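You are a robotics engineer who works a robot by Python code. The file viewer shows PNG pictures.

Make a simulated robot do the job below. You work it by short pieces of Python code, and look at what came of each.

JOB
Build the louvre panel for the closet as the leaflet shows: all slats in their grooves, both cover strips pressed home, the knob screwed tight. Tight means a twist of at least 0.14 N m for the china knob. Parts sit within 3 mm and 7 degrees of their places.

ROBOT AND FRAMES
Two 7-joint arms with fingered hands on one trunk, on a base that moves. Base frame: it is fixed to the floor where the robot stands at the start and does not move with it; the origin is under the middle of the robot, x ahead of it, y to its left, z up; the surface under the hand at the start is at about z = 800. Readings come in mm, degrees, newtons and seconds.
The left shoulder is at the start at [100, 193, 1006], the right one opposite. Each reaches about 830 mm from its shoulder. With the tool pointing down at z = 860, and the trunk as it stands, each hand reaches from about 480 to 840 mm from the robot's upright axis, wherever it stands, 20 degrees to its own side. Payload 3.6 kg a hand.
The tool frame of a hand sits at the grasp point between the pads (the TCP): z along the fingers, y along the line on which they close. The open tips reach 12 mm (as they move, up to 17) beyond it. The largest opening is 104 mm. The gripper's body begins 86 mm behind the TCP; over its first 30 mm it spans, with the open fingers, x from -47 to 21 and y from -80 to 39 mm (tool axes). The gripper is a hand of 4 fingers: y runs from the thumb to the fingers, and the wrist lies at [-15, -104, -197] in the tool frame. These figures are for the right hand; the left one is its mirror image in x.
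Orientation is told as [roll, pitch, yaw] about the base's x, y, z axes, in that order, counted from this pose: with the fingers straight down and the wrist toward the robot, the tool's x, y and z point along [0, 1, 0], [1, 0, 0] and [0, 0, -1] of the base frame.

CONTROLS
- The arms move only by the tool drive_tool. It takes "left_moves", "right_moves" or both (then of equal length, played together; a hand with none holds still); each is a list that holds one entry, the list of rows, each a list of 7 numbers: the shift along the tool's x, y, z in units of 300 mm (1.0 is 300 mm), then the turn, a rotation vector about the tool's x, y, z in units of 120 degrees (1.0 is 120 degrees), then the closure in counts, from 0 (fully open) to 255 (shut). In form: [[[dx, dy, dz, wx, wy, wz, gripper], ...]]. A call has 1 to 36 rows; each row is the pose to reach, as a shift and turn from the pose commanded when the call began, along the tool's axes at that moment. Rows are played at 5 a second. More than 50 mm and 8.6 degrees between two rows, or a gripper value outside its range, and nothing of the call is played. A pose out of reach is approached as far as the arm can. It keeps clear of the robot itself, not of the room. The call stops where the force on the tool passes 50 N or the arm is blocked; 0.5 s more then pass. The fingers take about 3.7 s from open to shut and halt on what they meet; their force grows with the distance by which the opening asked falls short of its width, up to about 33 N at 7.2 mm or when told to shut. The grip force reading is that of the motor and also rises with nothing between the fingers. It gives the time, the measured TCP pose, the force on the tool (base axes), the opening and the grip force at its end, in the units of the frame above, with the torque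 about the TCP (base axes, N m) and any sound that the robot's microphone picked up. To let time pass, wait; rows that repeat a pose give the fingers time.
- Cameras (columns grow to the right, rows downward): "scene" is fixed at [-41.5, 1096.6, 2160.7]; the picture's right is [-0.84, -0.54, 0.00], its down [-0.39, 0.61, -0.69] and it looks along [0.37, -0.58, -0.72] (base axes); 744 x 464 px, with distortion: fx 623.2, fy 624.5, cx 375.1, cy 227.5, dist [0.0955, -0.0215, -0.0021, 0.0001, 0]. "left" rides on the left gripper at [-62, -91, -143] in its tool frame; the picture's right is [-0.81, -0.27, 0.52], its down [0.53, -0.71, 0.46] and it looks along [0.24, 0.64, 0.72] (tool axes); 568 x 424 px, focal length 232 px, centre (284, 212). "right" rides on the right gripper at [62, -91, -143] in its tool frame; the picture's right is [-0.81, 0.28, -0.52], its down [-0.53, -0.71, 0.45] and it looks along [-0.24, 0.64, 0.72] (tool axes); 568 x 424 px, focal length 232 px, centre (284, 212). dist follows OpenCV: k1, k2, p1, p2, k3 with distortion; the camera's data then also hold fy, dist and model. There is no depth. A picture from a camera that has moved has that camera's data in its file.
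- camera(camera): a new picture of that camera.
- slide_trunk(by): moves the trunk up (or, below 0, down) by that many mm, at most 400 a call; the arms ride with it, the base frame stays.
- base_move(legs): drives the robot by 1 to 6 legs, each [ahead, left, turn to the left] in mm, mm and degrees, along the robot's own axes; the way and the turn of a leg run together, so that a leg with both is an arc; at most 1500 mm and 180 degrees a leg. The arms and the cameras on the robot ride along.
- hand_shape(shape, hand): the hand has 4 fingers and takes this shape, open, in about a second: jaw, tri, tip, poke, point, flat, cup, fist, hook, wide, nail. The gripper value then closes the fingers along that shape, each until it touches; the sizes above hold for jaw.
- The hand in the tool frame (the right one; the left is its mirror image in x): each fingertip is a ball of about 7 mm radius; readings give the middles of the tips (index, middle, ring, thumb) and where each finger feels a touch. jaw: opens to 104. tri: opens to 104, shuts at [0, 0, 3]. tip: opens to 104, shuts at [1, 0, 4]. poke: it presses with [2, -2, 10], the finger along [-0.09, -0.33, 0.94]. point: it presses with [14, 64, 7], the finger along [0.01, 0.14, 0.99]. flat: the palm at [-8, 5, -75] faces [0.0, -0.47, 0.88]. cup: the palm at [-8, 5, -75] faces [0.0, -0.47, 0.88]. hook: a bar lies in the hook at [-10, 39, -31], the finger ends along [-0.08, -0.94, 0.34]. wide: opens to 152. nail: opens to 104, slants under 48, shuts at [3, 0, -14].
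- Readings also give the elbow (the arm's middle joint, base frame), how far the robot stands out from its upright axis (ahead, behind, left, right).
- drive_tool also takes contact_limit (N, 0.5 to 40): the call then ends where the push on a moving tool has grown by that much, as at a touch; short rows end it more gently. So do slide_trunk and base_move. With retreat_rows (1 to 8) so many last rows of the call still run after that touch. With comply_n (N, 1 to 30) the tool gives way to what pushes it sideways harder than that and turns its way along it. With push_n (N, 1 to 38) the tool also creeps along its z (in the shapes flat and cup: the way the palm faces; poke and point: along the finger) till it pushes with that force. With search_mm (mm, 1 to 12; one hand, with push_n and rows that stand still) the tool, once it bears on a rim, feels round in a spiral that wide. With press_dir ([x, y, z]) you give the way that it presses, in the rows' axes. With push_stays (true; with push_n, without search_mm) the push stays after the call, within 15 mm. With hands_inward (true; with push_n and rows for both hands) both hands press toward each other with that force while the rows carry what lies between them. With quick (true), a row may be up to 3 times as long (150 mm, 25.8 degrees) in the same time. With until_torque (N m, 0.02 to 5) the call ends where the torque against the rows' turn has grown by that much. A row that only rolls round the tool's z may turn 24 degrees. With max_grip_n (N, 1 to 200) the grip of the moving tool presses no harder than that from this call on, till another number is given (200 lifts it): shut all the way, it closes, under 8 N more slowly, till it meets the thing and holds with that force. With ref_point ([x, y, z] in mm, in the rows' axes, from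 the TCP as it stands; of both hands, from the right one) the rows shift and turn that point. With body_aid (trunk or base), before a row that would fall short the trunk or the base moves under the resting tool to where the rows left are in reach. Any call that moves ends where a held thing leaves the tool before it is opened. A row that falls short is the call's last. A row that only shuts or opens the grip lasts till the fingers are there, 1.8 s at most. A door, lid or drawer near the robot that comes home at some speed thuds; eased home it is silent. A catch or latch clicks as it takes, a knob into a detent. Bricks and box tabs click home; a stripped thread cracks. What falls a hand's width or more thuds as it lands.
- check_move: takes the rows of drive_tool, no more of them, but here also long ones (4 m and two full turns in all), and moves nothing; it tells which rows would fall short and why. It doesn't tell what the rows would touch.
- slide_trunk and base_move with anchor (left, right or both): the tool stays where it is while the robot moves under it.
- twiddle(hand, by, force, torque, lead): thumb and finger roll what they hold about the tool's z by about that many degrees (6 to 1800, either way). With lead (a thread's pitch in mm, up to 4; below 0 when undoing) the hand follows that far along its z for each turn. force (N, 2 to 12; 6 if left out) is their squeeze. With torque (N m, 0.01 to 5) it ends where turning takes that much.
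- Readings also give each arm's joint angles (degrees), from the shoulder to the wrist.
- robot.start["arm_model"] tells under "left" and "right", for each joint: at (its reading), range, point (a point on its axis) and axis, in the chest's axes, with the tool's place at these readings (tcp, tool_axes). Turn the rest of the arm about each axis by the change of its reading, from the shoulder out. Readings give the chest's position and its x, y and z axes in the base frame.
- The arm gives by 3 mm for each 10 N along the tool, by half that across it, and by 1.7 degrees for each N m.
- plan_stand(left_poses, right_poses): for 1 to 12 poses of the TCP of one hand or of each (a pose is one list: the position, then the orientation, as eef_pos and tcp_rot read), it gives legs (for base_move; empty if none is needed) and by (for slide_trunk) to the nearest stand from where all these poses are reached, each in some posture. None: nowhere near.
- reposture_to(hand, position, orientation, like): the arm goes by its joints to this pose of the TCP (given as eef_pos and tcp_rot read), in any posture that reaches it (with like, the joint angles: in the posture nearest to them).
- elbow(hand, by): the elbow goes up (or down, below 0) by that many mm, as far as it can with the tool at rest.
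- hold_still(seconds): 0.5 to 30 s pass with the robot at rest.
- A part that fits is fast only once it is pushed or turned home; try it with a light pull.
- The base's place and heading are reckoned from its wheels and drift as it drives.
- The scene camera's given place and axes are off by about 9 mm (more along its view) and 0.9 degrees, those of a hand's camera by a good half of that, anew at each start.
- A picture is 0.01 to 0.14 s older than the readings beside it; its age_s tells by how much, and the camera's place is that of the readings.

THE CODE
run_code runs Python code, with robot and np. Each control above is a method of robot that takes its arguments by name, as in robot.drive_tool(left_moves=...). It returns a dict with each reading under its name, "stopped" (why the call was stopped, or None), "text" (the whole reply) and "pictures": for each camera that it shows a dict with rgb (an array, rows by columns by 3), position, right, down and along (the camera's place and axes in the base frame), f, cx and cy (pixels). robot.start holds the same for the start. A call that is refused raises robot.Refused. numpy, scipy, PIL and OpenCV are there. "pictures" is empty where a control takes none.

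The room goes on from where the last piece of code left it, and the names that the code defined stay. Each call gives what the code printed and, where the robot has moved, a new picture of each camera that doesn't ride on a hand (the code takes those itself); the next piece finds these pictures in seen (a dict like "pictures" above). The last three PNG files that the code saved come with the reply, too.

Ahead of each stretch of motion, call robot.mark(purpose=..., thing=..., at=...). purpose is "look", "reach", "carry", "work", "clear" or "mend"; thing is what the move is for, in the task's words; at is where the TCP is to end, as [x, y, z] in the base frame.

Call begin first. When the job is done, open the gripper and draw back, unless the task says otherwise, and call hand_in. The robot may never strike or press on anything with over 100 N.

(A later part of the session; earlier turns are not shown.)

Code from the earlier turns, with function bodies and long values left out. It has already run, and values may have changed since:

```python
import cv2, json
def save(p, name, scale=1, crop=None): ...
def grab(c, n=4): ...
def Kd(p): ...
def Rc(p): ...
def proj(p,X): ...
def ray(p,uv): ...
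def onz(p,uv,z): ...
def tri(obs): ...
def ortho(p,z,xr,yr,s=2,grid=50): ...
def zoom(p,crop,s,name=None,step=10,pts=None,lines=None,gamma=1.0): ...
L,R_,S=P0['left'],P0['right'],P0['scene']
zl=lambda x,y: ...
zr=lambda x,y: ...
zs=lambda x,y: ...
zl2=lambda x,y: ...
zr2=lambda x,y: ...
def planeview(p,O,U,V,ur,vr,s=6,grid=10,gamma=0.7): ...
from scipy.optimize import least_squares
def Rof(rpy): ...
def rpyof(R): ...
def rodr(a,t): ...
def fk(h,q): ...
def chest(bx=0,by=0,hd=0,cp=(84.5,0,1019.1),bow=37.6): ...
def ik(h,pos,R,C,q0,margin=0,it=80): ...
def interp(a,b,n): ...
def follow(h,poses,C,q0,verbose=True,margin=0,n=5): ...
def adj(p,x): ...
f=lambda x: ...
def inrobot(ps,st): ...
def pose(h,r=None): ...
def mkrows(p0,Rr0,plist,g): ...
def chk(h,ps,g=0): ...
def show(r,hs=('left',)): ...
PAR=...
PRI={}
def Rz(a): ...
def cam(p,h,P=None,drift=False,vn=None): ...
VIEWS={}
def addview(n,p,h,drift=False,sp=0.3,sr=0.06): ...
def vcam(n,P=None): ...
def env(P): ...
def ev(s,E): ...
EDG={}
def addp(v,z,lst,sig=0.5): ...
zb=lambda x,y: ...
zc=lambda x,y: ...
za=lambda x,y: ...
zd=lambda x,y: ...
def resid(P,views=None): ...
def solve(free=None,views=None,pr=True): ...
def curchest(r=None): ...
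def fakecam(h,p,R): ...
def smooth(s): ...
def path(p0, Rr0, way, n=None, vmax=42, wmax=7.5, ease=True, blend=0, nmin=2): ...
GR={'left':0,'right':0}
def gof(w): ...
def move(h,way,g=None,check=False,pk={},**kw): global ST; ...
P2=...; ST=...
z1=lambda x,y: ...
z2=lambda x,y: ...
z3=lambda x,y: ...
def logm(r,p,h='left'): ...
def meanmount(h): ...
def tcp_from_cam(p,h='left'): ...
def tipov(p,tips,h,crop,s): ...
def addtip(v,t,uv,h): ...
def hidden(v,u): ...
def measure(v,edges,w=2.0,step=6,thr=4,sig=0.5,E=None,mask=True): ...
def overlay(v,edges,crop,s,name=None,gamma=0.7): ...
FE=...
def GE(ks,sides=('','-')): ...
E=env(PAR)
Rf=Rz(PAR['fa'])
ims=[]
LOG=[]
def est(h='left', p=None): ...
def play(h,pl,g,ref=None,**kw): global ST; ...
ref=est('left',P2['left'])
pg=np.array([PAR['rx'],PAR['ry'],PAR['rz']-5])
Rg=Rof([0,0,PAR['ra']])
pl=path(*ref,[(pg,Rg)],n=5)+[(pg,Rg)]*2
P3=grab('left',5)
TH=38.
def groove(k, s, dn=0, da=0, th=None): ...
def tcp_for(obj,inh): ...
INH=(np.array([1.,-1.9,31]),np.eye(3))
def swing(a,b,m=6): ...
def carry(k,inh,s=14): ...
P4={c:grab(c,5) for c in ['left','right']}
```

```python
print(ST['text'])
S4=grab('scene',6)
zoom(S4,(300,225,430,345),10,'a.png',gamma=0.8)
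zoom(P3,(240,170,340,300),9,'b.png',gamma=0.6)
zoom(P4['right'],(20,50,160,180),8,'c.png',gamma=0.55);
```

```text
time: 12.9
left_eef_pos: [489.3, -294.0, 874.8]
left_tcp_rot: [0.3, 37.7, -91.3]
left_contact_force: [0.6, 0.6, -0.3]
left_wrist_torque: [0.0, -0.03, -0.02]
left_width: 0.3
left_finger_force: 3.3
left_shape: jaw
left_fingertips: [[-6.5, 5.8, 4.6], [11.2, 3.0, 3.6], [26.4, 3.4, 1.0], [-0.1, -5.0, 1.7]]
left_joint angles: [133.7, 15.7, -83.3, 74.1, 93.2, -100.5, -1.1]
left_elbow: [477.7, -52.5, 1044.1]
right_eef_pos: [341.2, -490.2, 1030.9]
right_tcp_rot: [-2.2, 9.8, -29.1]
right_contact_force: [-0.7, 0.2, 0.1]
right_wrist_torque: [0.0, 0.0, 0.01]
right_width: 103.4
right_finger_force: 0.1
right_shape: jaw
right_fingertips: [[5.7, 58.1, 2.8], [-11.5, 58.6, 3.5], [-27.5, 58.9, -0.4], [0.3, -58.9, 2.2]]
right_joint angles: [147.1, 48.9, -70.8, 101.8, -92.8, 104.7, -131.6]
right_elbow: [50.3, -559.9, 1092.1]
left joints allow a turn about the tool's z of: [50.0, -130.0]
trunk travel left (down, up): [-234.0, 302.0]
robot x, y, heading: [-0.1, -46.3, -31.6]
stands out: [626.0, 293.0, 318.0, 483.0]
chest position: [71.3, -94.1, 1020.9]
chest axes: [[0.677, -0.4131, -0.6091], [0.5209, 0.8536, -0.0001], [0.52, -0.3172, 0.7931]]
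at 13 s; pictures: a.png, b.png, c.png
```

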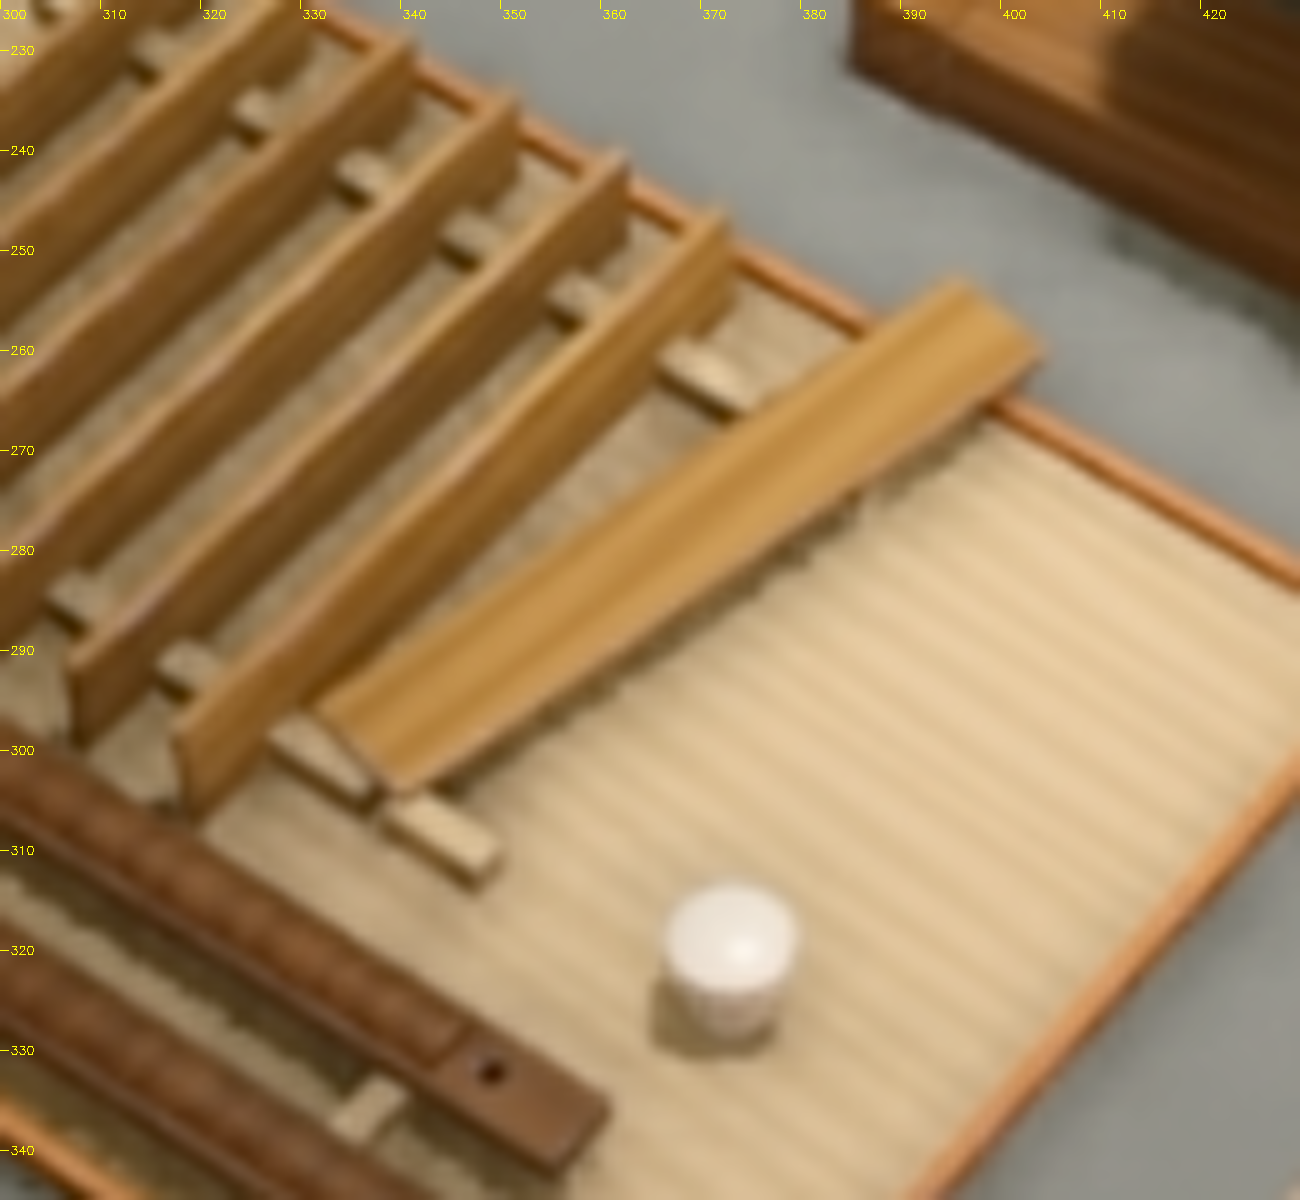

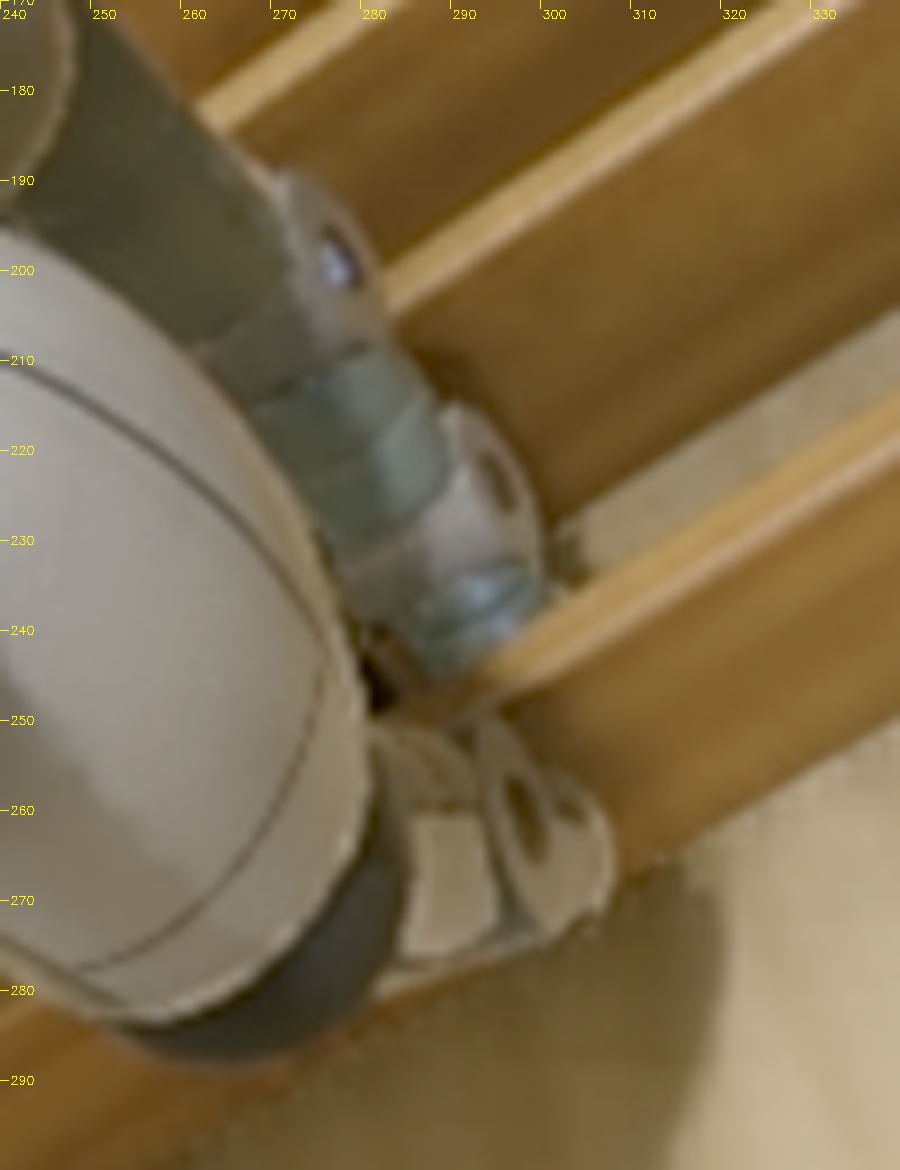

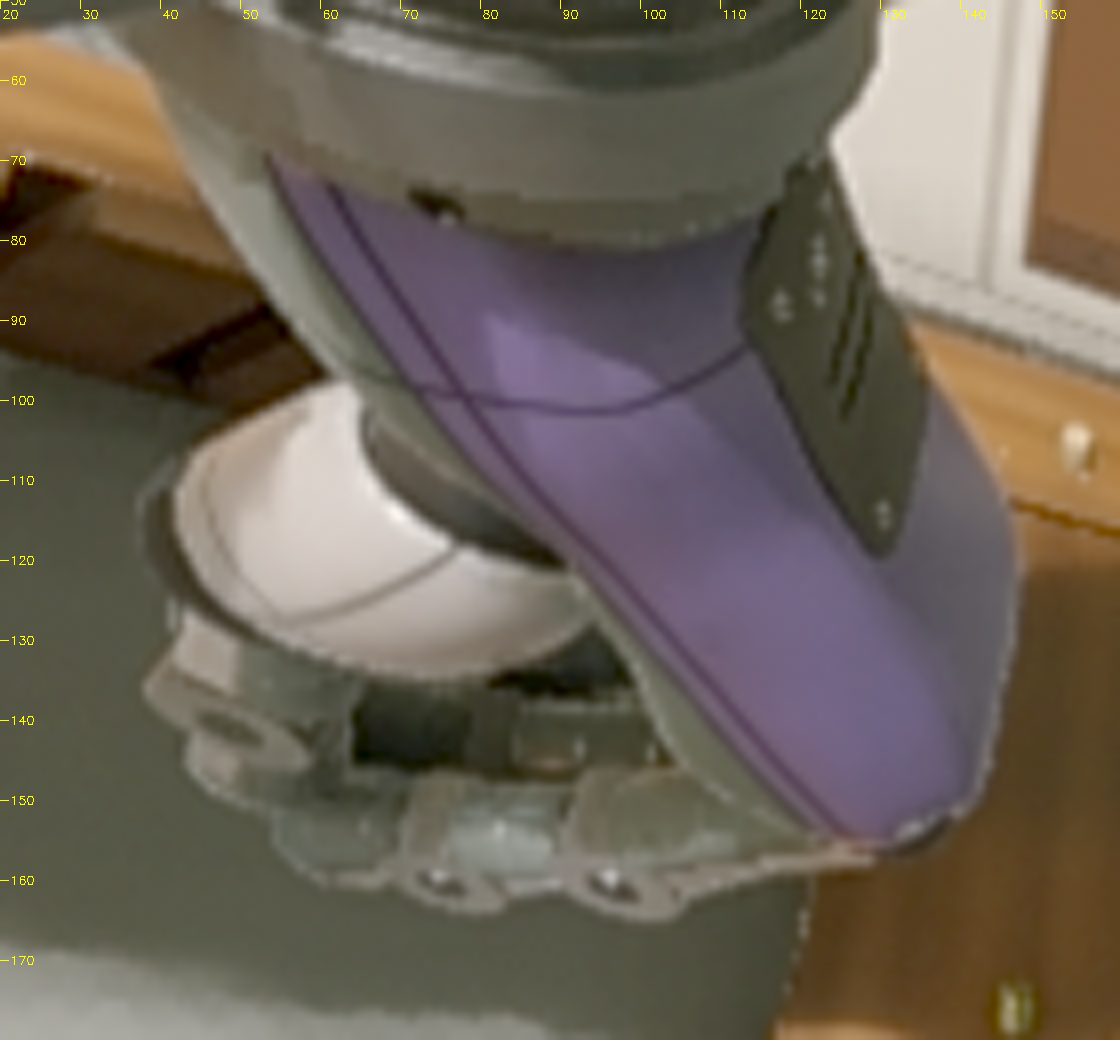

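```python
addview('L4',P4['left'],'L',sp=0.5)
for i in range(3): PRI['L3_%d'%i]=(0,0.5)
h2=lambda x,y:(x/2,y/2)
addp('L4',h2,[('F(-Ao,-Bo)',737.5,47),('F(-Ai,-Bo)',665,109),('F(-Ad,-Bd,hd)',749,153.5),('F(-Ai,-Bi)',753,240)],0.7)
vp=lambda v:['%s_%d'%(v,i) for i in range(6)]
def SE(i): return [('K(%d,1,-1)'%i,'K(%d,1,1)'%i,0.02,0.4),('K(%d,-1,-1)'%i,'K(%d,-1,-1,-SW)'%i,0.45,0.8)]
addp('L3',h2,[('F(Ao,Bo)',995,54),('F(Ai,Bo)',1090,70)],0.8)
o=solve(pr=False)
for it in range(2):
    EDG['L4']=measure('L4',FE[:8]+GE(range(7)),w=2.5-it)
    EDG['L3']=measure('L3',FE[:1]+FE[4:5]+SE(1)+SE(2)+SE(3)[:1]+SE(4)[:1]+SE(5)[:1],w=2.5-it)
    EDG['L2']=measure('L2',FE[:1]+FE[4:5]+SE(1)+SE(2)+SE(3)[:1]+SE(4)[:1]+SE(5)[:1],w=2.5-it)
    o=solve(pr=it==1)
for v in VIEWS: print(v,np.round([PAR[k] for k in vp(v)],2))
overlay('L4',FE+GE(range(7)),(170,10,568,424),3.5,'a.png',gamma=0.55)
def box(i): return [('K(%d,%d,%d,%s)'%(i,a,b,c),'K(%d,%d,%d,%s)'%(i,d,e,f)) for a,b,c,d,e,f in [(1,-1,0,1,1,0),(-1,-1,0,-1,1,0),(-1,-1,'-SW',-1,1,'-SW'),(-1,-1,0,-1,-1,'-SW'),(-1,1,0,-1,1,'-SW'),(-1,1,0,1,1,0),(-1,-1,0,1,-1,0)]]
overlay('L3',box(0)+box(1),(165,110,460,340),5,'b.png');
```

```text
rms 0.44 1569 fx=489.41(0.82) fy=-214.68(0.44) fz=839.34(1.33) fa=-1.79(0.08) Ai=109.98(0.20) Ao=143.99(0.26) Ag=120.02(0.22) Bo=199.19(0.33) Bi=132.07(0.25) g0=86.86(0.23) gp=33.91(0.07) gw=9.79(0.11) Ad=123.29(0.32) Bd=159.38(0.35) hd=7.71(0.58) Bs=-165.60(0.53) hs=9.00(1.01) T=39.24(0.72) rx=583.50(1.17) ry=202.24(0.73) rz=844.87(1.36) ra=-4.21(0.11) rp=40.02(0.15) SL=237.67(0.76) SW=36.28(0.54) STh=5.92(0.20) L0=-6.18(0.56) L1=2.63(0.53) L2=-2.68(1.23) L3=0.20(0.06) L4=0.20(0.07) L5=0.33(0.08) R0=-2.97(0.88) R1=-3.68(0.75) R2=-7.61(1.16) R3=0.13(0.11) R4=0.26(0.12) R5=0.05(0.08) D0=-0.35(0.72) D1=-2.81(0.96) D2=0.57(0.07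)
L0 [-0.22  0.18 -0.4   0.08  0.07 -0.  ]
R0 [ 0.22 -0.22  0.06 -0.03 -0.01  0.01]
L1 [-0.34 -0.43  0.6  -0.08  0.02 -0.03]
R1 [ 0.02 -0.22  0.39 -0.01 -0.04 -0.01]
L2 [ 0.02 -0.44 -0.03  0.    0.02 -0.05]
R2 [-0.16  0.64 -0.31  0.04  0.04 -0.01]
L3 [ 0.15  0.59  0.07 -0.01 -0.02  0.07]
L4 [ 0.29  0.02 -0.19 -0.04 -0.02  0.  ]
at 13 s; pictures: a.png, b.png
```

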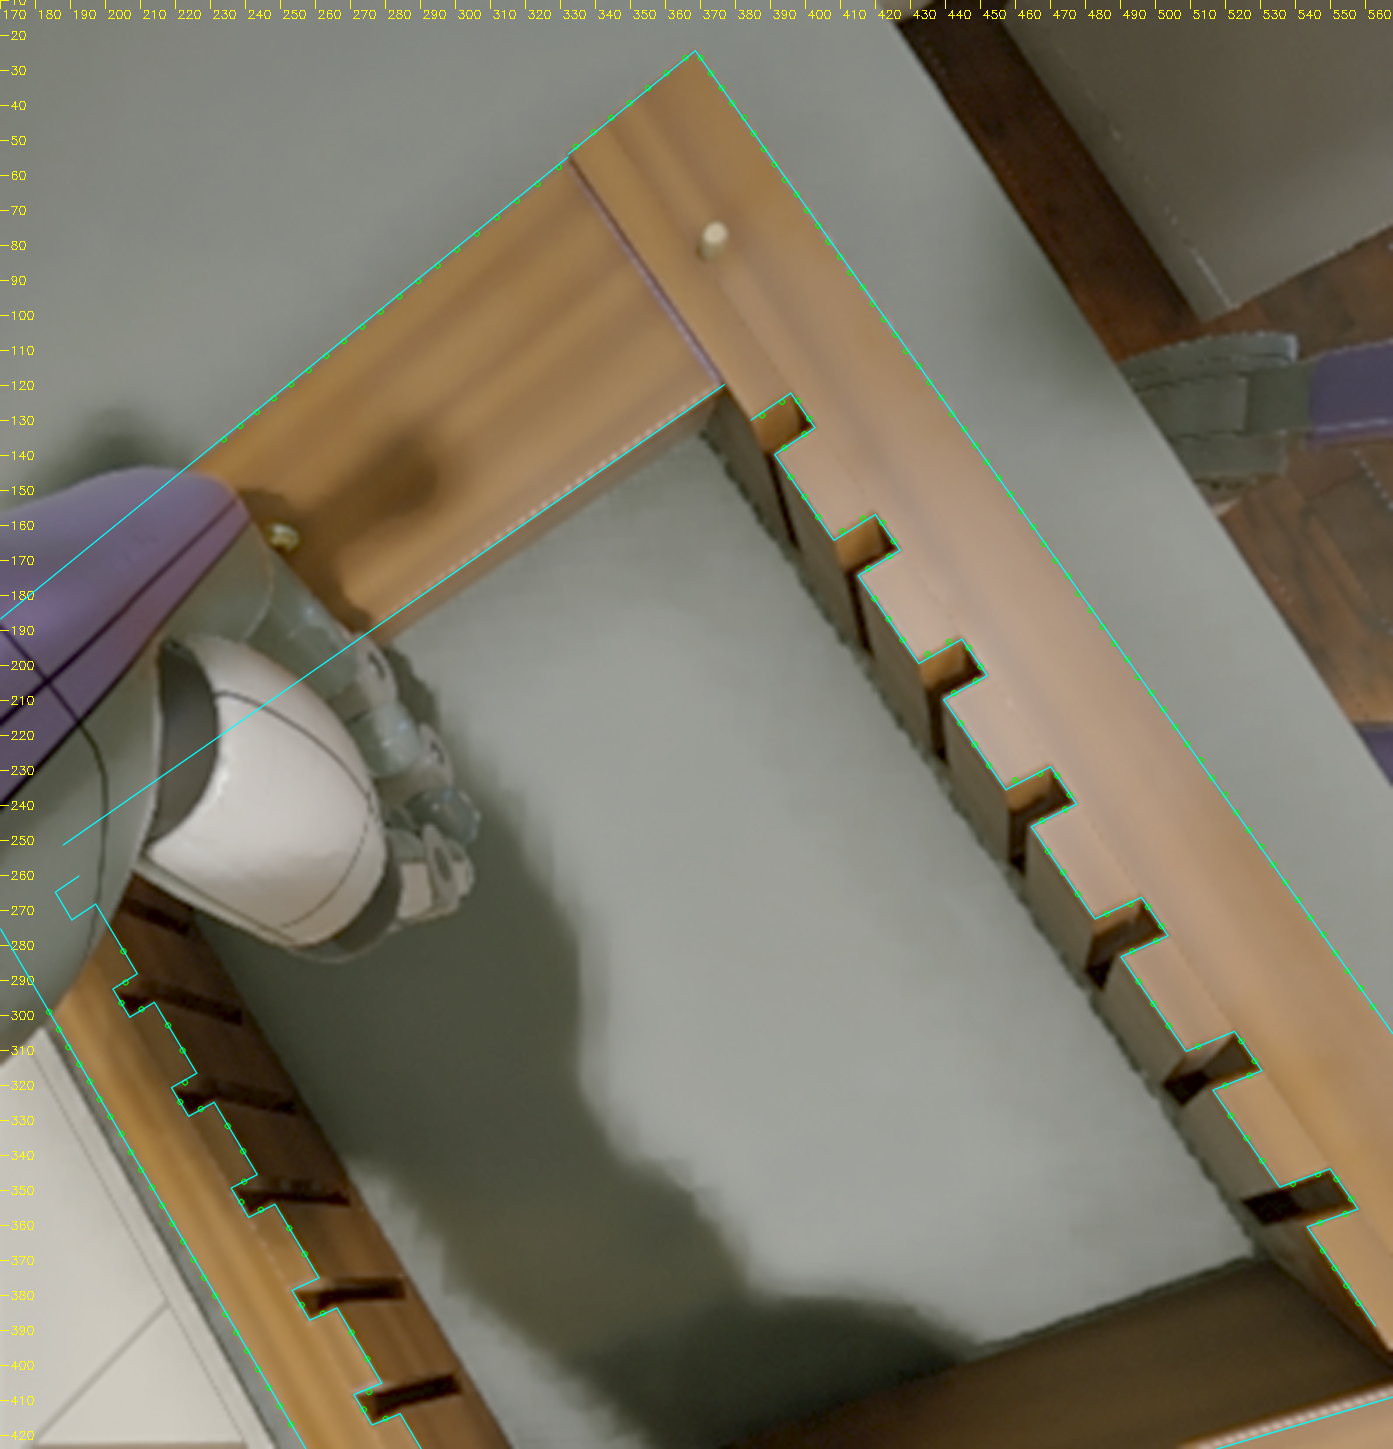

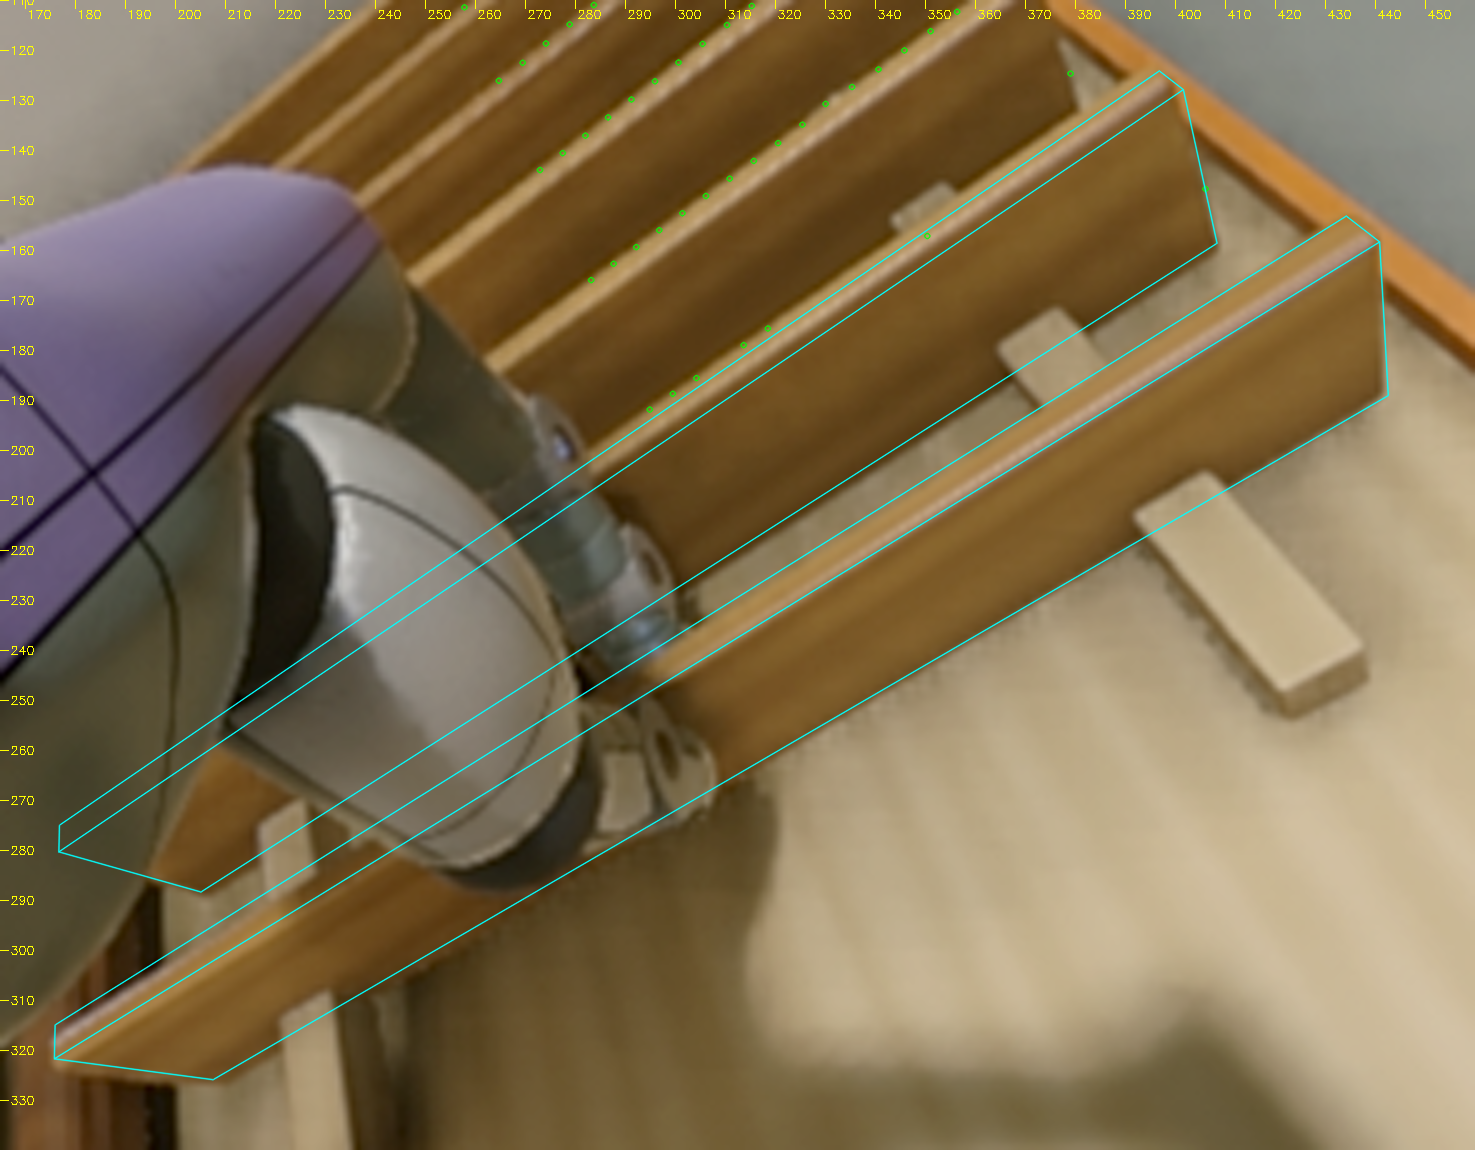

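```python
E=env(PAR);z4=lambda x,y:(300+x/10,225+y/10)
pts3=[E['K'](6,-1,-1),E['K'](6,-1,1),E['K'](1,-1,1),E['K'](1,-1,1,-36),E['K'](2,-1,1,-36),E['K'](1,-1,-1),E['F'](144,199,-39),E['F'](144,-199),E['F'](-144,199,-39),E['F'](-144,-199)]
pts2=[zs(667,103),zs(326,388),z4(186,745),z4(194,822),z4(82,744),z4(733,215),z4(847,70),(380+587/8,145+68/8),(380+708/8,145+1037/8),(532.5,187)]
f=lambda x:np.r_[(proj(adj(S,x),np.array(pts3))-np.array(pts2)).ravel(),x[:3]/15,x[3:]/1.5]
o=least_squares(f,np.zeros(6),loss='soft_l1');print(o.x,np.round(o.fun,1));SX=o.x;S2=adj(S4,SX)
cs=np.array([onz(S2,z4(*u),822.5) for u in[(312,705),(398,795),(1048,345),(958,272)]]);print(cs,cs.mean(0))
d=(cs[0]+cs[1]-cs[2]-cs[3])/2;print(np.linalg.norm(d),np.degrees(np.arctan2(-d[0],d[1])),np.linalg.norm(cs[0]-cs[1]),np.linalg.norm(cs[2]-cs[3]))
# slat frame in tool for the across-width grip: slat z (toward its lower edge) = tool y
INW=(np.array([0,18.,3.3]),np.array([[-1,0,0],[0,0,1],[0,1,0.]]).T)
for k in (4,6):
    a=tcp_for(groove(k,16),INW);b=tcp_for(groove(k,-22),INW)
    ps=[[570,160,880,0,0,-18],[570,160,823,0,0,-18],[570,160,900,0,0,-18],[530,0,900,0,0,-100],[500,-160,900,0,15,-180],[490,-280,905,0,40,-240],list(a[0])+list(rpyof(a[1])),list(b[0])+list(rpyof(b[1]))]
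    follow('left',ps,curchest(),[134.4,117.7,-88.7,123.0,70.5,-66.9,35.2]);print(chk('left',ps))
```

```text
[ -8.55 -10.89  -1.82  -0.69  -0.23   0.73] [-0.3 -0.8 -0.  -0.6  0.2 -0.3  0.2  0.3  0.3  0.8  0.5  0.1 -0.1  0.2 -0.7  0.  -0.1  0.1  0.   0.1 -0.6 -0.7 -0.1 -0.5 -0.2  0.5]
[[620.36 276.53 822.5 ]
 [583.36 288.26 822.5 ]
 [521.97  56.44 822.5 ]
 [558.16  46.97 822.5 ]] [570.96 167.05 822.5 ]
238.81963947270202 -14.996004541438708 38.821793569343896 37.407967348235985
[570 160 880   0   0 -18] [136. 115. -81. 125.  82. -71.  24.] 0.1 elb [249. 369. 997.]
[570 160 823   0   0 -18] [134. 117. -91. 126.  75. -61.  26.] 0.0 0.0 elb [238. 371. 995.]
[570 160 900   0   0 -18] [137. 114. -78. 123.  84. -75.  24.] 0.0 0.0 elb [256. 367. 999.]
[ 530    0  900    0    0 -100] [139.  88. -85. 111. 122. -79. -45.] 0.0 0.0 elb [ 378.  309. 1019.]
[ 500 -160  900    0   15 -180] [ 139.   44.  -86.   95.  122. -102.  -91.] 0.0 0.0 elb [ 492.  102. 1058.]
[ 490 -280  905    0   40 -240] [ 138.   31.  -83.  102.  100.  -98. -137.] 0.0 0.0 elb [ 492.   34. 1066.]
[ 487. -282.  868.   -0.   52.   88.] [ 129.   42.  -80.  111.   93.  -85. -172.] 0.0 0.0 elb [ 497.   94. 1022.]
[ 488. -258.  838.   -0.   52.   88.] [ 126.   47.  -82.  115.   90.  -82. -172.] 1.1 1.1 elb [ 493.  120. 1007.]
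left hand would fall short: row 7, 8 (row 7: joint 1, 7 at its end (1 is at the shoulder); short by 1.0 mm and 3.0 degrees; another posture of the arm reaches the last pose; with body_aid the robot looks for a place from which the rows are in reach)
left fingertips at the last pose, as now bent (base frame): [[495.0, -258.0, 832.0], [478.0, -258.0, 834.0], [462.0, -255.0, 836.0], [488.0, -262.0, 841.0]]
[570 160 880   0   0 -18] [136. 115. -81. 125.  82. -71.  24.] 0.1 elb [249. 369. 997.]
[570 160 823   0   0 -18] [134. 117. -91. 126.  75. -61.  26.] 0.0 0.0 elb [238. 371. 995.]
[570 160 900   0   0 -18] [137. 114. -78. 123.  84. -75.  24.] 0.0 0.0 elb [256. 367. 999.]
[ 530    0  900    0    0 -100] [139.  88. -85. 111. 122. -79. -45.] 0.0 0.0 elb [ 378.  309. 1019.]
[ 500 -160  900    0   15 -180] [ 139.   44.  -86.   95.  122. -102.  -91.] 0.0 0.0 elb [ 492.  102. 1058.]
[ 490 -280  905    0   40 -240] [ 138.   31.  -83.  102.  100.  -98. -137.] 0.0 0.0 elb [ 492.   34. 1066.]
[ 485. -350.  868.   -0.   52.   88.] [ 130.   30.  -82.   99.   91.  -84. -171.] 0.0 0.0 elb [ 496.   27. 1025.]
[ 486. -326.  838.   -0.   52.   88.] [ 127.   35.  -83.  104.   89.  -82. -171.] 0.1 0.1 elb [ 498.   52. 1009.]
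every row is in reach
left fingertips at the last pose, as now bent (base frame): [[492.0, -326.0, 832.0], [475.0, -326.0, 834.0], [459.0, -323.0, 836.0], [486.0, -330.0, 841.0]]
at 13 s; pictures: scene
```

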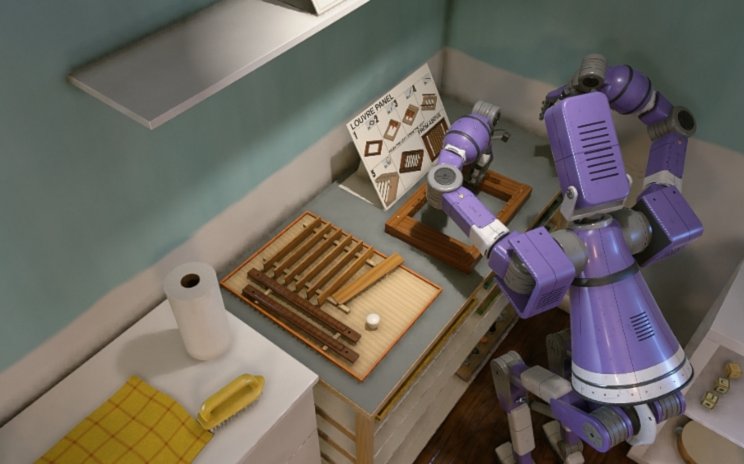

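```python
addview('R4',P4['right'],'R',sp=0.5)
for i in range(6): PAR['R4_%d'%i]=PAR['R2_%d'%i]
print(P4['right']['position'],P2['right']['position'])
cL,cR=vcam('L4'),vcam('R2');pp,RR=tcp_from_cam(P4['left'])
zq=lambda x,y:(170+x/3.5,10+y/3.5)
for n,l,r in [('PIP',zq(376,665),(96.5,160.5)),('DIP',zq(432,757),(75,160.5)),('tip',zq(452,820),(59.5,154)),('thumbIP',zq(443,862),(48.5,141.3))]:
    X,e=tri([(cL,l),(cR,r)]);print(n,RR.T@(X-pp),e)
def intool(v,uv,x):
    c=vcam(v);pp,RR=tcp_from_cam(VIEWS[v][0]);o=RR.T@(c['position']-pp);d=RR.T@ray(c,uv);return o+d*(x-o[0])/d[0]
print('w23 PIP',intool('L2',(230+(970-720)/6,160+181/6),-15),'DIP',intool('L2',(230+(1085-720)/6,160+325/6),-15))
print('w104 PIP',intool('L1',(230+200/6,160+118/6),-15),'DIP',intool('L1',(230+285/6,160+180/6),-15))
for tw in (-6,-3,0,3):
  for ro in (-8,0,8):
    I=(INW[0],rodr([0,0,1],np.radians(tw))@rodr([0,1,0],np.radians(ro))@INW[1]);b=tcp_for(groove(6,-22),I)
    q,e,pts=ik('left',*b,curchest(),[127,35,-83,104,89,-82,-171]);print(tw,ro,np.round(q),round(e,1),np.round(pts[3]))
```

```text
[ 316.  -399.1 1186.1] [ 316.  -399.3 1186. ]
PIP [-17.49  20.11 -35.3 ] [array([-0.2, -0. ]), array([-0.1,  0.1])]
DIP [-13.24  13.29  -7.93] [array([0.8, 0.1]), array([ 0.5, -0.3])]
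tip [-9.66  1.28 -0.79] [array([0.6, 0.1]), array([ 0.4, -0.2])]
thumbIP [-10.02 -16.41 -17.89] [array([0.1, 0. ]), array([ 0.1, -0. ])]
w23 PIP [-15.    38.41 -29.3 ] DIP [-15.    26.73  -6.35]
w104 PIP [-15.    43.88 -38.71] DIP [-15.    50.79 -15.14]
-6 -8 [ 139.   37.  -99.  107.   94.  -70. -172.] 36.6 [ 498.   68. 1011.]
-6 0 [ 136.   35.  -95.  107.   90.  -74. -172.] 0.7 [ 496.   54. 1047.]
-6 8 [ 129.   34.  -87.  111.   79.  -83. -161.] 0.1 [ 498.   45. 1018.]
-3 -8 [ 120.   36.  -75.  105.   85.  -86. -172.] 34.6 [ 498.   68. 1029.]
-3 0 [ 127.   35.  -84.  105.   87.  -82. -172.] 0.2 [ 498.   52. 1010.]
-3 8 [ 129.   34.  -86.  110.   81.  -82. -160.] 0.1 [ 498.   46. 1016.]
0 -8 [ 114.   33.  -66.  104.   84.  -93. -172.] 30.7 [ 498.   63. 1003.]
0 0 [ 127.   35.  -83.  104.   89.  -82. -171.] 0.0 [ 498.   52. 1009.]
0 8 [ 128.   34.  -85.  109.   82.  -82. -160.] 0.0 [ 498.   47. 1015.]
3 -8 [ 114.   34.  -66.  101.   86.  -93. -172.] 30.2 [ 498.   62. 1001.]
3 0 [ 126.   35.  -83.  103.   91.  -82. -170.] 0.1 [ 498.   51. 1008.]
3 8 [ 128.   34.  -85.  108.   84.  -82. -159.] 0.0 [ 498.   48. 1013.]
at 13 s; pictures: none, as the robot has not moved
```

```python
ref=est('left')
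Rw=Rof([0,0,-15])@rodr([0,1,0],np.radians(-4))
pw=np.array([571,167,868.])+Rof([0,0,-15])@np.array([-18,-5,0])
pl=path(*ref,swing((ref[0]+[0,10,20],ref[1]),(pw+[0,0,22],Rw))+[(pw,Rw)],blend=20,vmax=44,wmax=7.5)
robot.mark(purpose='mend',thing='fallen slat',at=pw.tolist())
play('left',pl,gof(53),ref,max_grip_n=6)
P5=grab('left',6);addview('L5',P5,'L',sp=0.5);print(est('left',P5)[0],pw,rpyof(Rw))
zoom(P5,(130,60,520,424),4,'a.png',gamma=0.7,step=20);
```

```text
t 16.5 stopped None
left [561.4, 151.4, 867.6] [-4.3, 0.0, -15.0] F [-0.4, 0.5, 0.6] T [0.03, -0.03, 0.0] w 51.2 gf 0.0
   q [132.6, 117.1, -81.4, 126.5, 82.6, -66.9, 28.9] elb [237.0, 370.1, 1001.5] tips [[-5.7, 33.3, 4.0], [11.2, 32.8, 4.5], [27.1, 34.1, 0.5], [0.0, -34.1, 4.0]]
   left joints allow a turn about the tool's z of : [130.0, -70.0]
[561.43 151.41 867.42] [561.51 150.91 868.  ] [ -4.   0. -15.]
at 17 s; pictures: scene, a.png
```

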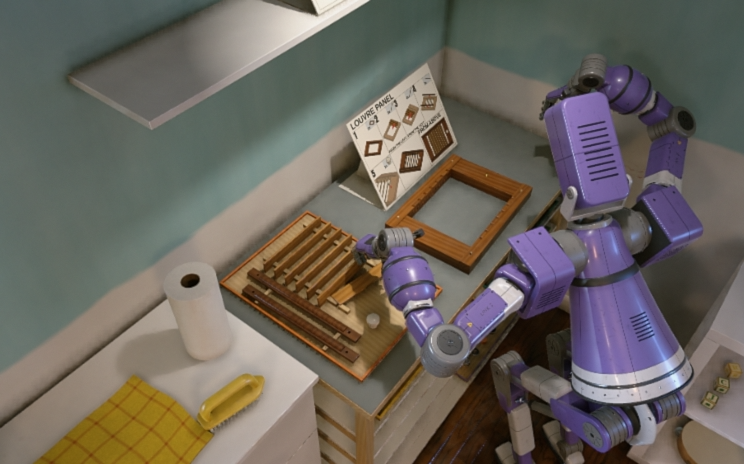

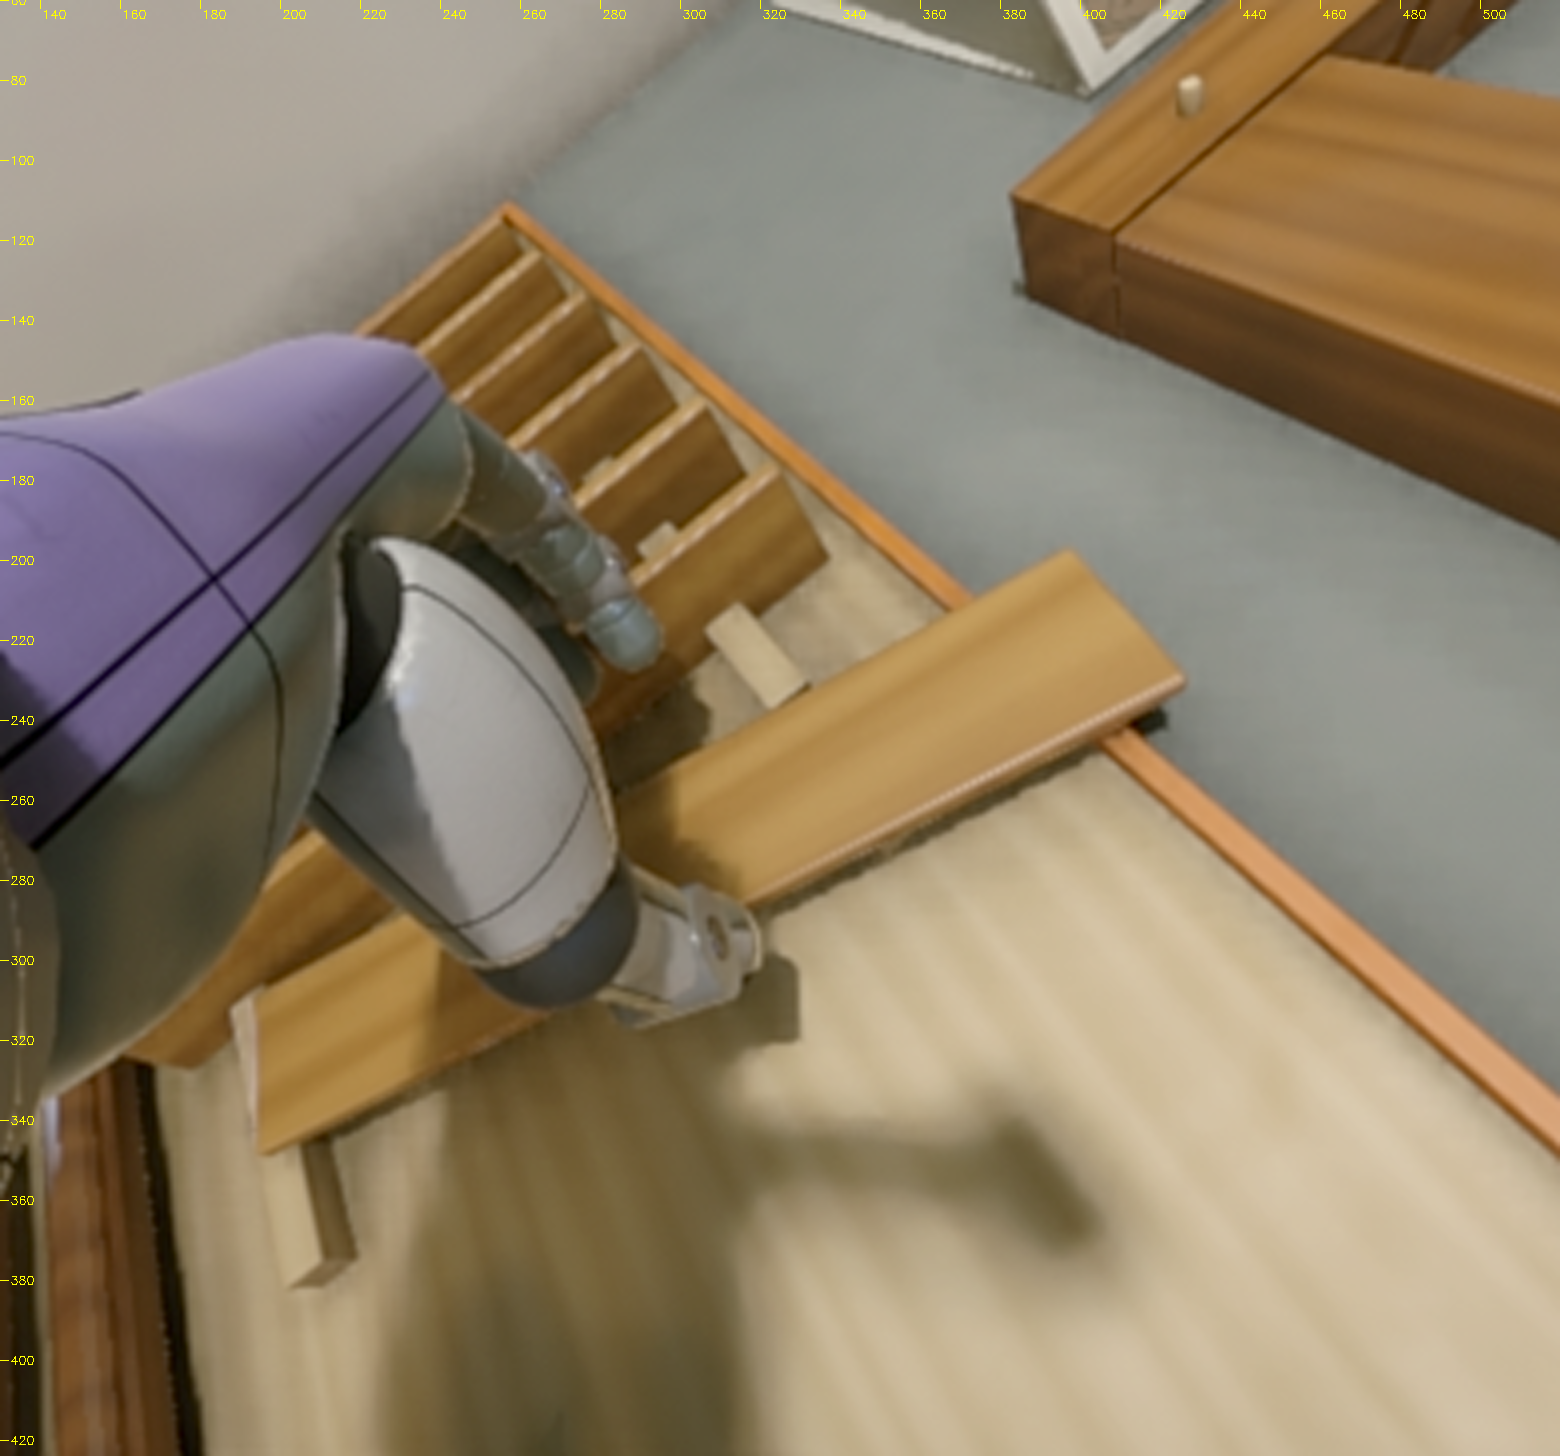

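```python
PAR.update(qz=-28,qi=77,qo=89,qe=-37,qs=-3.5,qy=0,ex=571,ey=167,ea=-15)
for i in range(7): PAR['ln%d'%i]=0.;PRI['ln%d'%i]=(0,1.5)
def env(P):
    E=dict(P);Rf=Rz(P['fa']);Rr=Rz(P['ra']);of=np.array([P['fx'],P['fy'],P['fz']]);orr=np.array([P['rx'],P['ry'],P['rz']])
    E['F']=lambda a,b,z=0:of+Rf@np.array([a,b,z])
    E['K']=lambda i,sx,sy,z=0:orr+Rr@np.array([i*P['rp']+sx*P['STh']/2+P['ln%d'%i]*(1+z/32),sy*P['SL']/2,z])
    E['Q']=lambda x,y,z=0:orr+Rr@np.array([x,y+P['qy'],z+P['qz']])
    E['FS']=lambda sx,sy,z=0:np.array([P['ex'],P['ey'],P['rz']+P['qz']+P['STh']])+Rz(P['ea'])@np.array([sx*P['SW']/2,sy*P['SL']/2,z])
    for fn in EXTRA: fn(P,E)
    return E
EXTRA=[]
z5=lambda x,y:(130+x/4,60+y/4);z6=lambda x,y:(165+x/5,110+y/5)
RQ=['Q(qs,-qi)','Q(qs,-qo)','Q(qe,-qi)','Q(qe,-qo)']
addp('L2',z1,[(s,)+u for s,u in zip(RQ,[(607,1068),(688,1023),(760,1261),(844,1216)])],0.4)
addp('L3',z6,[(s,)+u for s,u in zip(RQ,[(1131,514),(1211,469),(1281,692),(1367,646)])],0.4)
addp('L0',zl2,[(s,)+u for s,u in zip(RQ,[(795,599),(829,582),(848,680),(882,662)])]+[('Q(qs,qo)',354,821),('Q(qs,qi)',381,809)],0.6)
addp('L5',z5,[('Q(qs+rp,-qi)',704,628),('Q(qs+rp,-qo)',740,602),('Q(-qs,-qi)',771,711),('Q(-qs,-qo)',808,683),('Q(qe,qo)',290,1287),('Q(qe,qi)',327,1258),
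  ('FS(1,-1,-0.4)',1071,547),('FS(-1,-1,-0.4)',1187,677),('FS(-1,1,-0.4)',258,1155),('FS(1,1,-0.4)',257,993),('F(Ao,Bo)',1008,193),('F(Ai,Bo)',1114,231),('F(Ai,Bo,-T)',1119,341),('F(Ad,Bd,hd)',1190,81),('F(Ad,Bd,0)',1189,109),('K(1,-1,-1,-SW)',831,557)],0.6)
addtip('L5',[-5.8,33.5,4.1],z5(629,638),'left')
o=solve(pr=False)
EDG['L5']=measure('L5',FE[:1]+[FE[9],('F(Ao,Bo,-T)','F(-Ao,Bo,-T)'),('FS(1,-1,-0.4)','FS(1,1,-0.4)'),('FS(1,-1,-0.4)','FS(-1,-1,-0.4)')]+SE(1)+SE(2)+SE(3)+SE(4)[:1]+SE(5)[:1],w=2)
for v in('L2','L3'): EDG[v]=measure(v,FE[:1]+FE[4:5]+[('F(Ao,Bo,-T)','F(-Ao,Bo,-T)')]+SE(1)+SE(2)+SE(3)[:1]+SE(4)[:1]+SE(5)[:1],w=2.5)
o=solve()
FSB=[('FS(1,-1)','FS(1,1)'),('FS(-1,-1)','FS(-1,1)'),('FS(1,-1)','FS(-1,-1)'),('FS(1,1)','FS(-1,1)'),('FS(-1,-1,-6)','FS(-1,1,-6)')]
overlay('L5',FSB+box(1),(150,160,440,390),5,'a.png');
```

```text
rms 0.44 2092 fx=489.94(0.73) fy=-214.83(0.41) fz=838.76(1.18) fa=-1.81(0.07) Ai=110.09(0.18) Ao=144.18(0.23) Ag=120.15(0.19) Bo=199.31(0.29) Bi=132.32(0.22) g0=86.97(0.22) gp=33.94(0.06) gw=9.80(0.11) Ad=123.37(0.28) Bd=159.39(0.30) hd=8.07(0.46) Bs=-165.73(0.51) hs=8.98(1.01) T=38.89(0.22) rx=584.45(1.05) ry=202.33(0.59) rz=845.15(1.22) ra=-4.20(0.10) rp=40.17(0.16) SL=237.72(0.70) SW=38.49(0.42) STh=6.01(0.21) L0=-6.47(0.48) L1=2.68(0.47) L2=-2.31(1.14) L3=0.25(0.06) L4=0.20(0.07) L5=0.38(0.07) R0=-3.06(0.87) R1=-3.62(0.74) R2=-7.39(1.10) R3=0.15(0.11) R4=0.29(0.12) R5=0.09(0.07) D0=-0.21(0.68) D1=-3.36(0.93) D2=0.61(0.07) qz=-27.53(0.51) qi=78.90(0.37) qo=90.90(0.40) qe=-36.70(0.28) qs=-3.66(0.25) qy=-0.32(0.34) ex=570.86(1.03) ey=168.77(0.56) ea=-15.15(0.17) ln0=-0.61(0.33) ln1=0.12(0.32) ln2=-1.34(0.36) ln3=-1.26(0.43) ln4=-1.70(0.51) ln5=-1.49(0.62) ln6=-1.80(0.87)
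at 17 s; pictures: a.png
```

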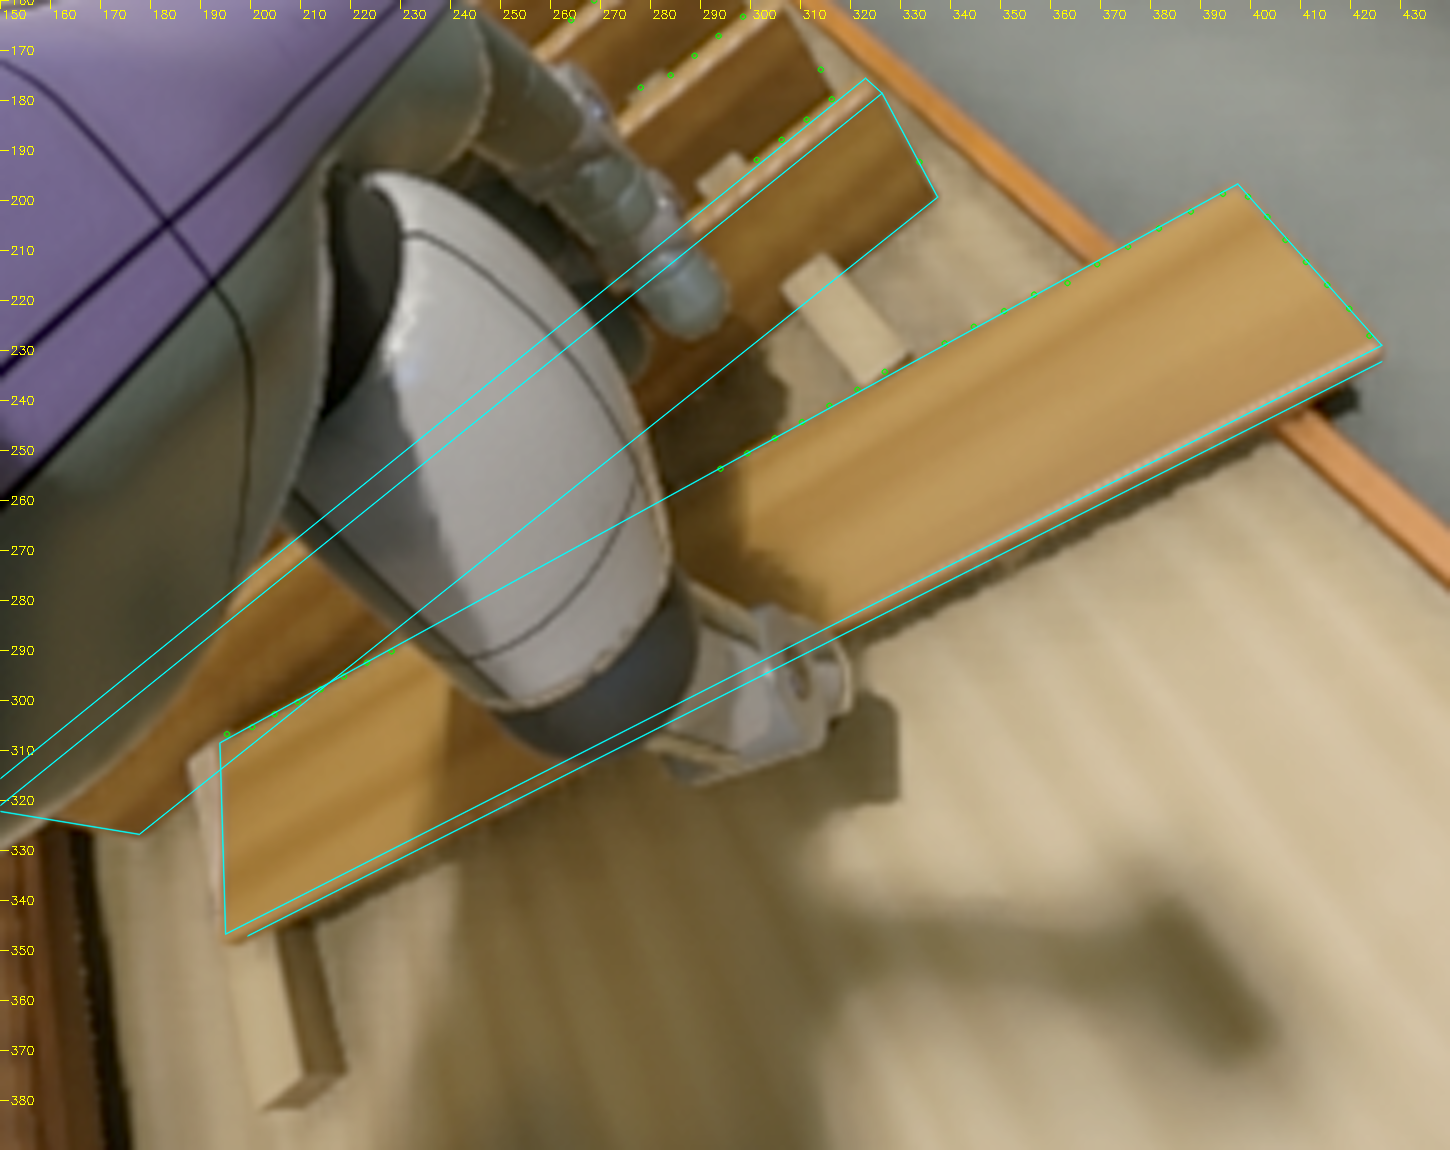

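```python
ref=est('left',P5)
Rw=Rof([0,0,-15.1])@rodr([0,1,0],np.radians(-4))
pw=np.array([570.3,168.8,825.])+Rof([0,0,-15.1])@np.array([-16,-4,0])
pl=path(*ref,[(pw+[1.5,0,12],Rw),(pw,Rw)],n=6)
robot.mark(purpose='mend',thing='fallen slat',at=pw.tolist())
play('left',pl,gof(53),ref,contact_limit=4)
P6=grab('left',6);addview('L6',P6,'L',sp=0.5);print(est('left',P6)[0],pw,LOG[-1])
overlay('L6',FSB+box(1),(130,110,450,390),5,'a.png');
```

```text
t 19.2 stopped stopped in row 6 (left hand): the force on the tool changed by as much as was asked; the commanded pose now lies on the row's line, as far along as the tool got
left [559.9, 154.4, 826.1] [-4.0, -0.4, -15.1] F [-4.1, -0.4, 1.6] T [-0.01, -0.16, 0.01] w 51.2 gf 0.0
   q [129.6, 118.8, -88.3, 127.5, 77.4, -58.1, 29.9] elb [230.9, 374.5, 1002.2] tips [[-5.7, 33.3, 4.0], [11.2, 32.2, 3.4], [27.1, 34.1, 0.5], [0.0, -34.1, 4.0]]
   left_touch : [None, [13.7, 57.3, -19.4], [29.9, 54.0, -20.7], None]
   left joints allow a turn about the tool's z of : [170.0, -80.0]
   stopped in row 6 (left hand) : the force on the tool changed by as much as was asked; the commanded pose now lies on the row's line, as far along as the tool got
[560.26 154.6  826.34] [562.27 154.39 825.  ] (19.2, array([559.9, 154.4, 826.1]), array([560.62, 154.8 , 826.57]), array([559.95, 155.2 , 826.03]))
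at 19 s; pictures: scene, a.png
```

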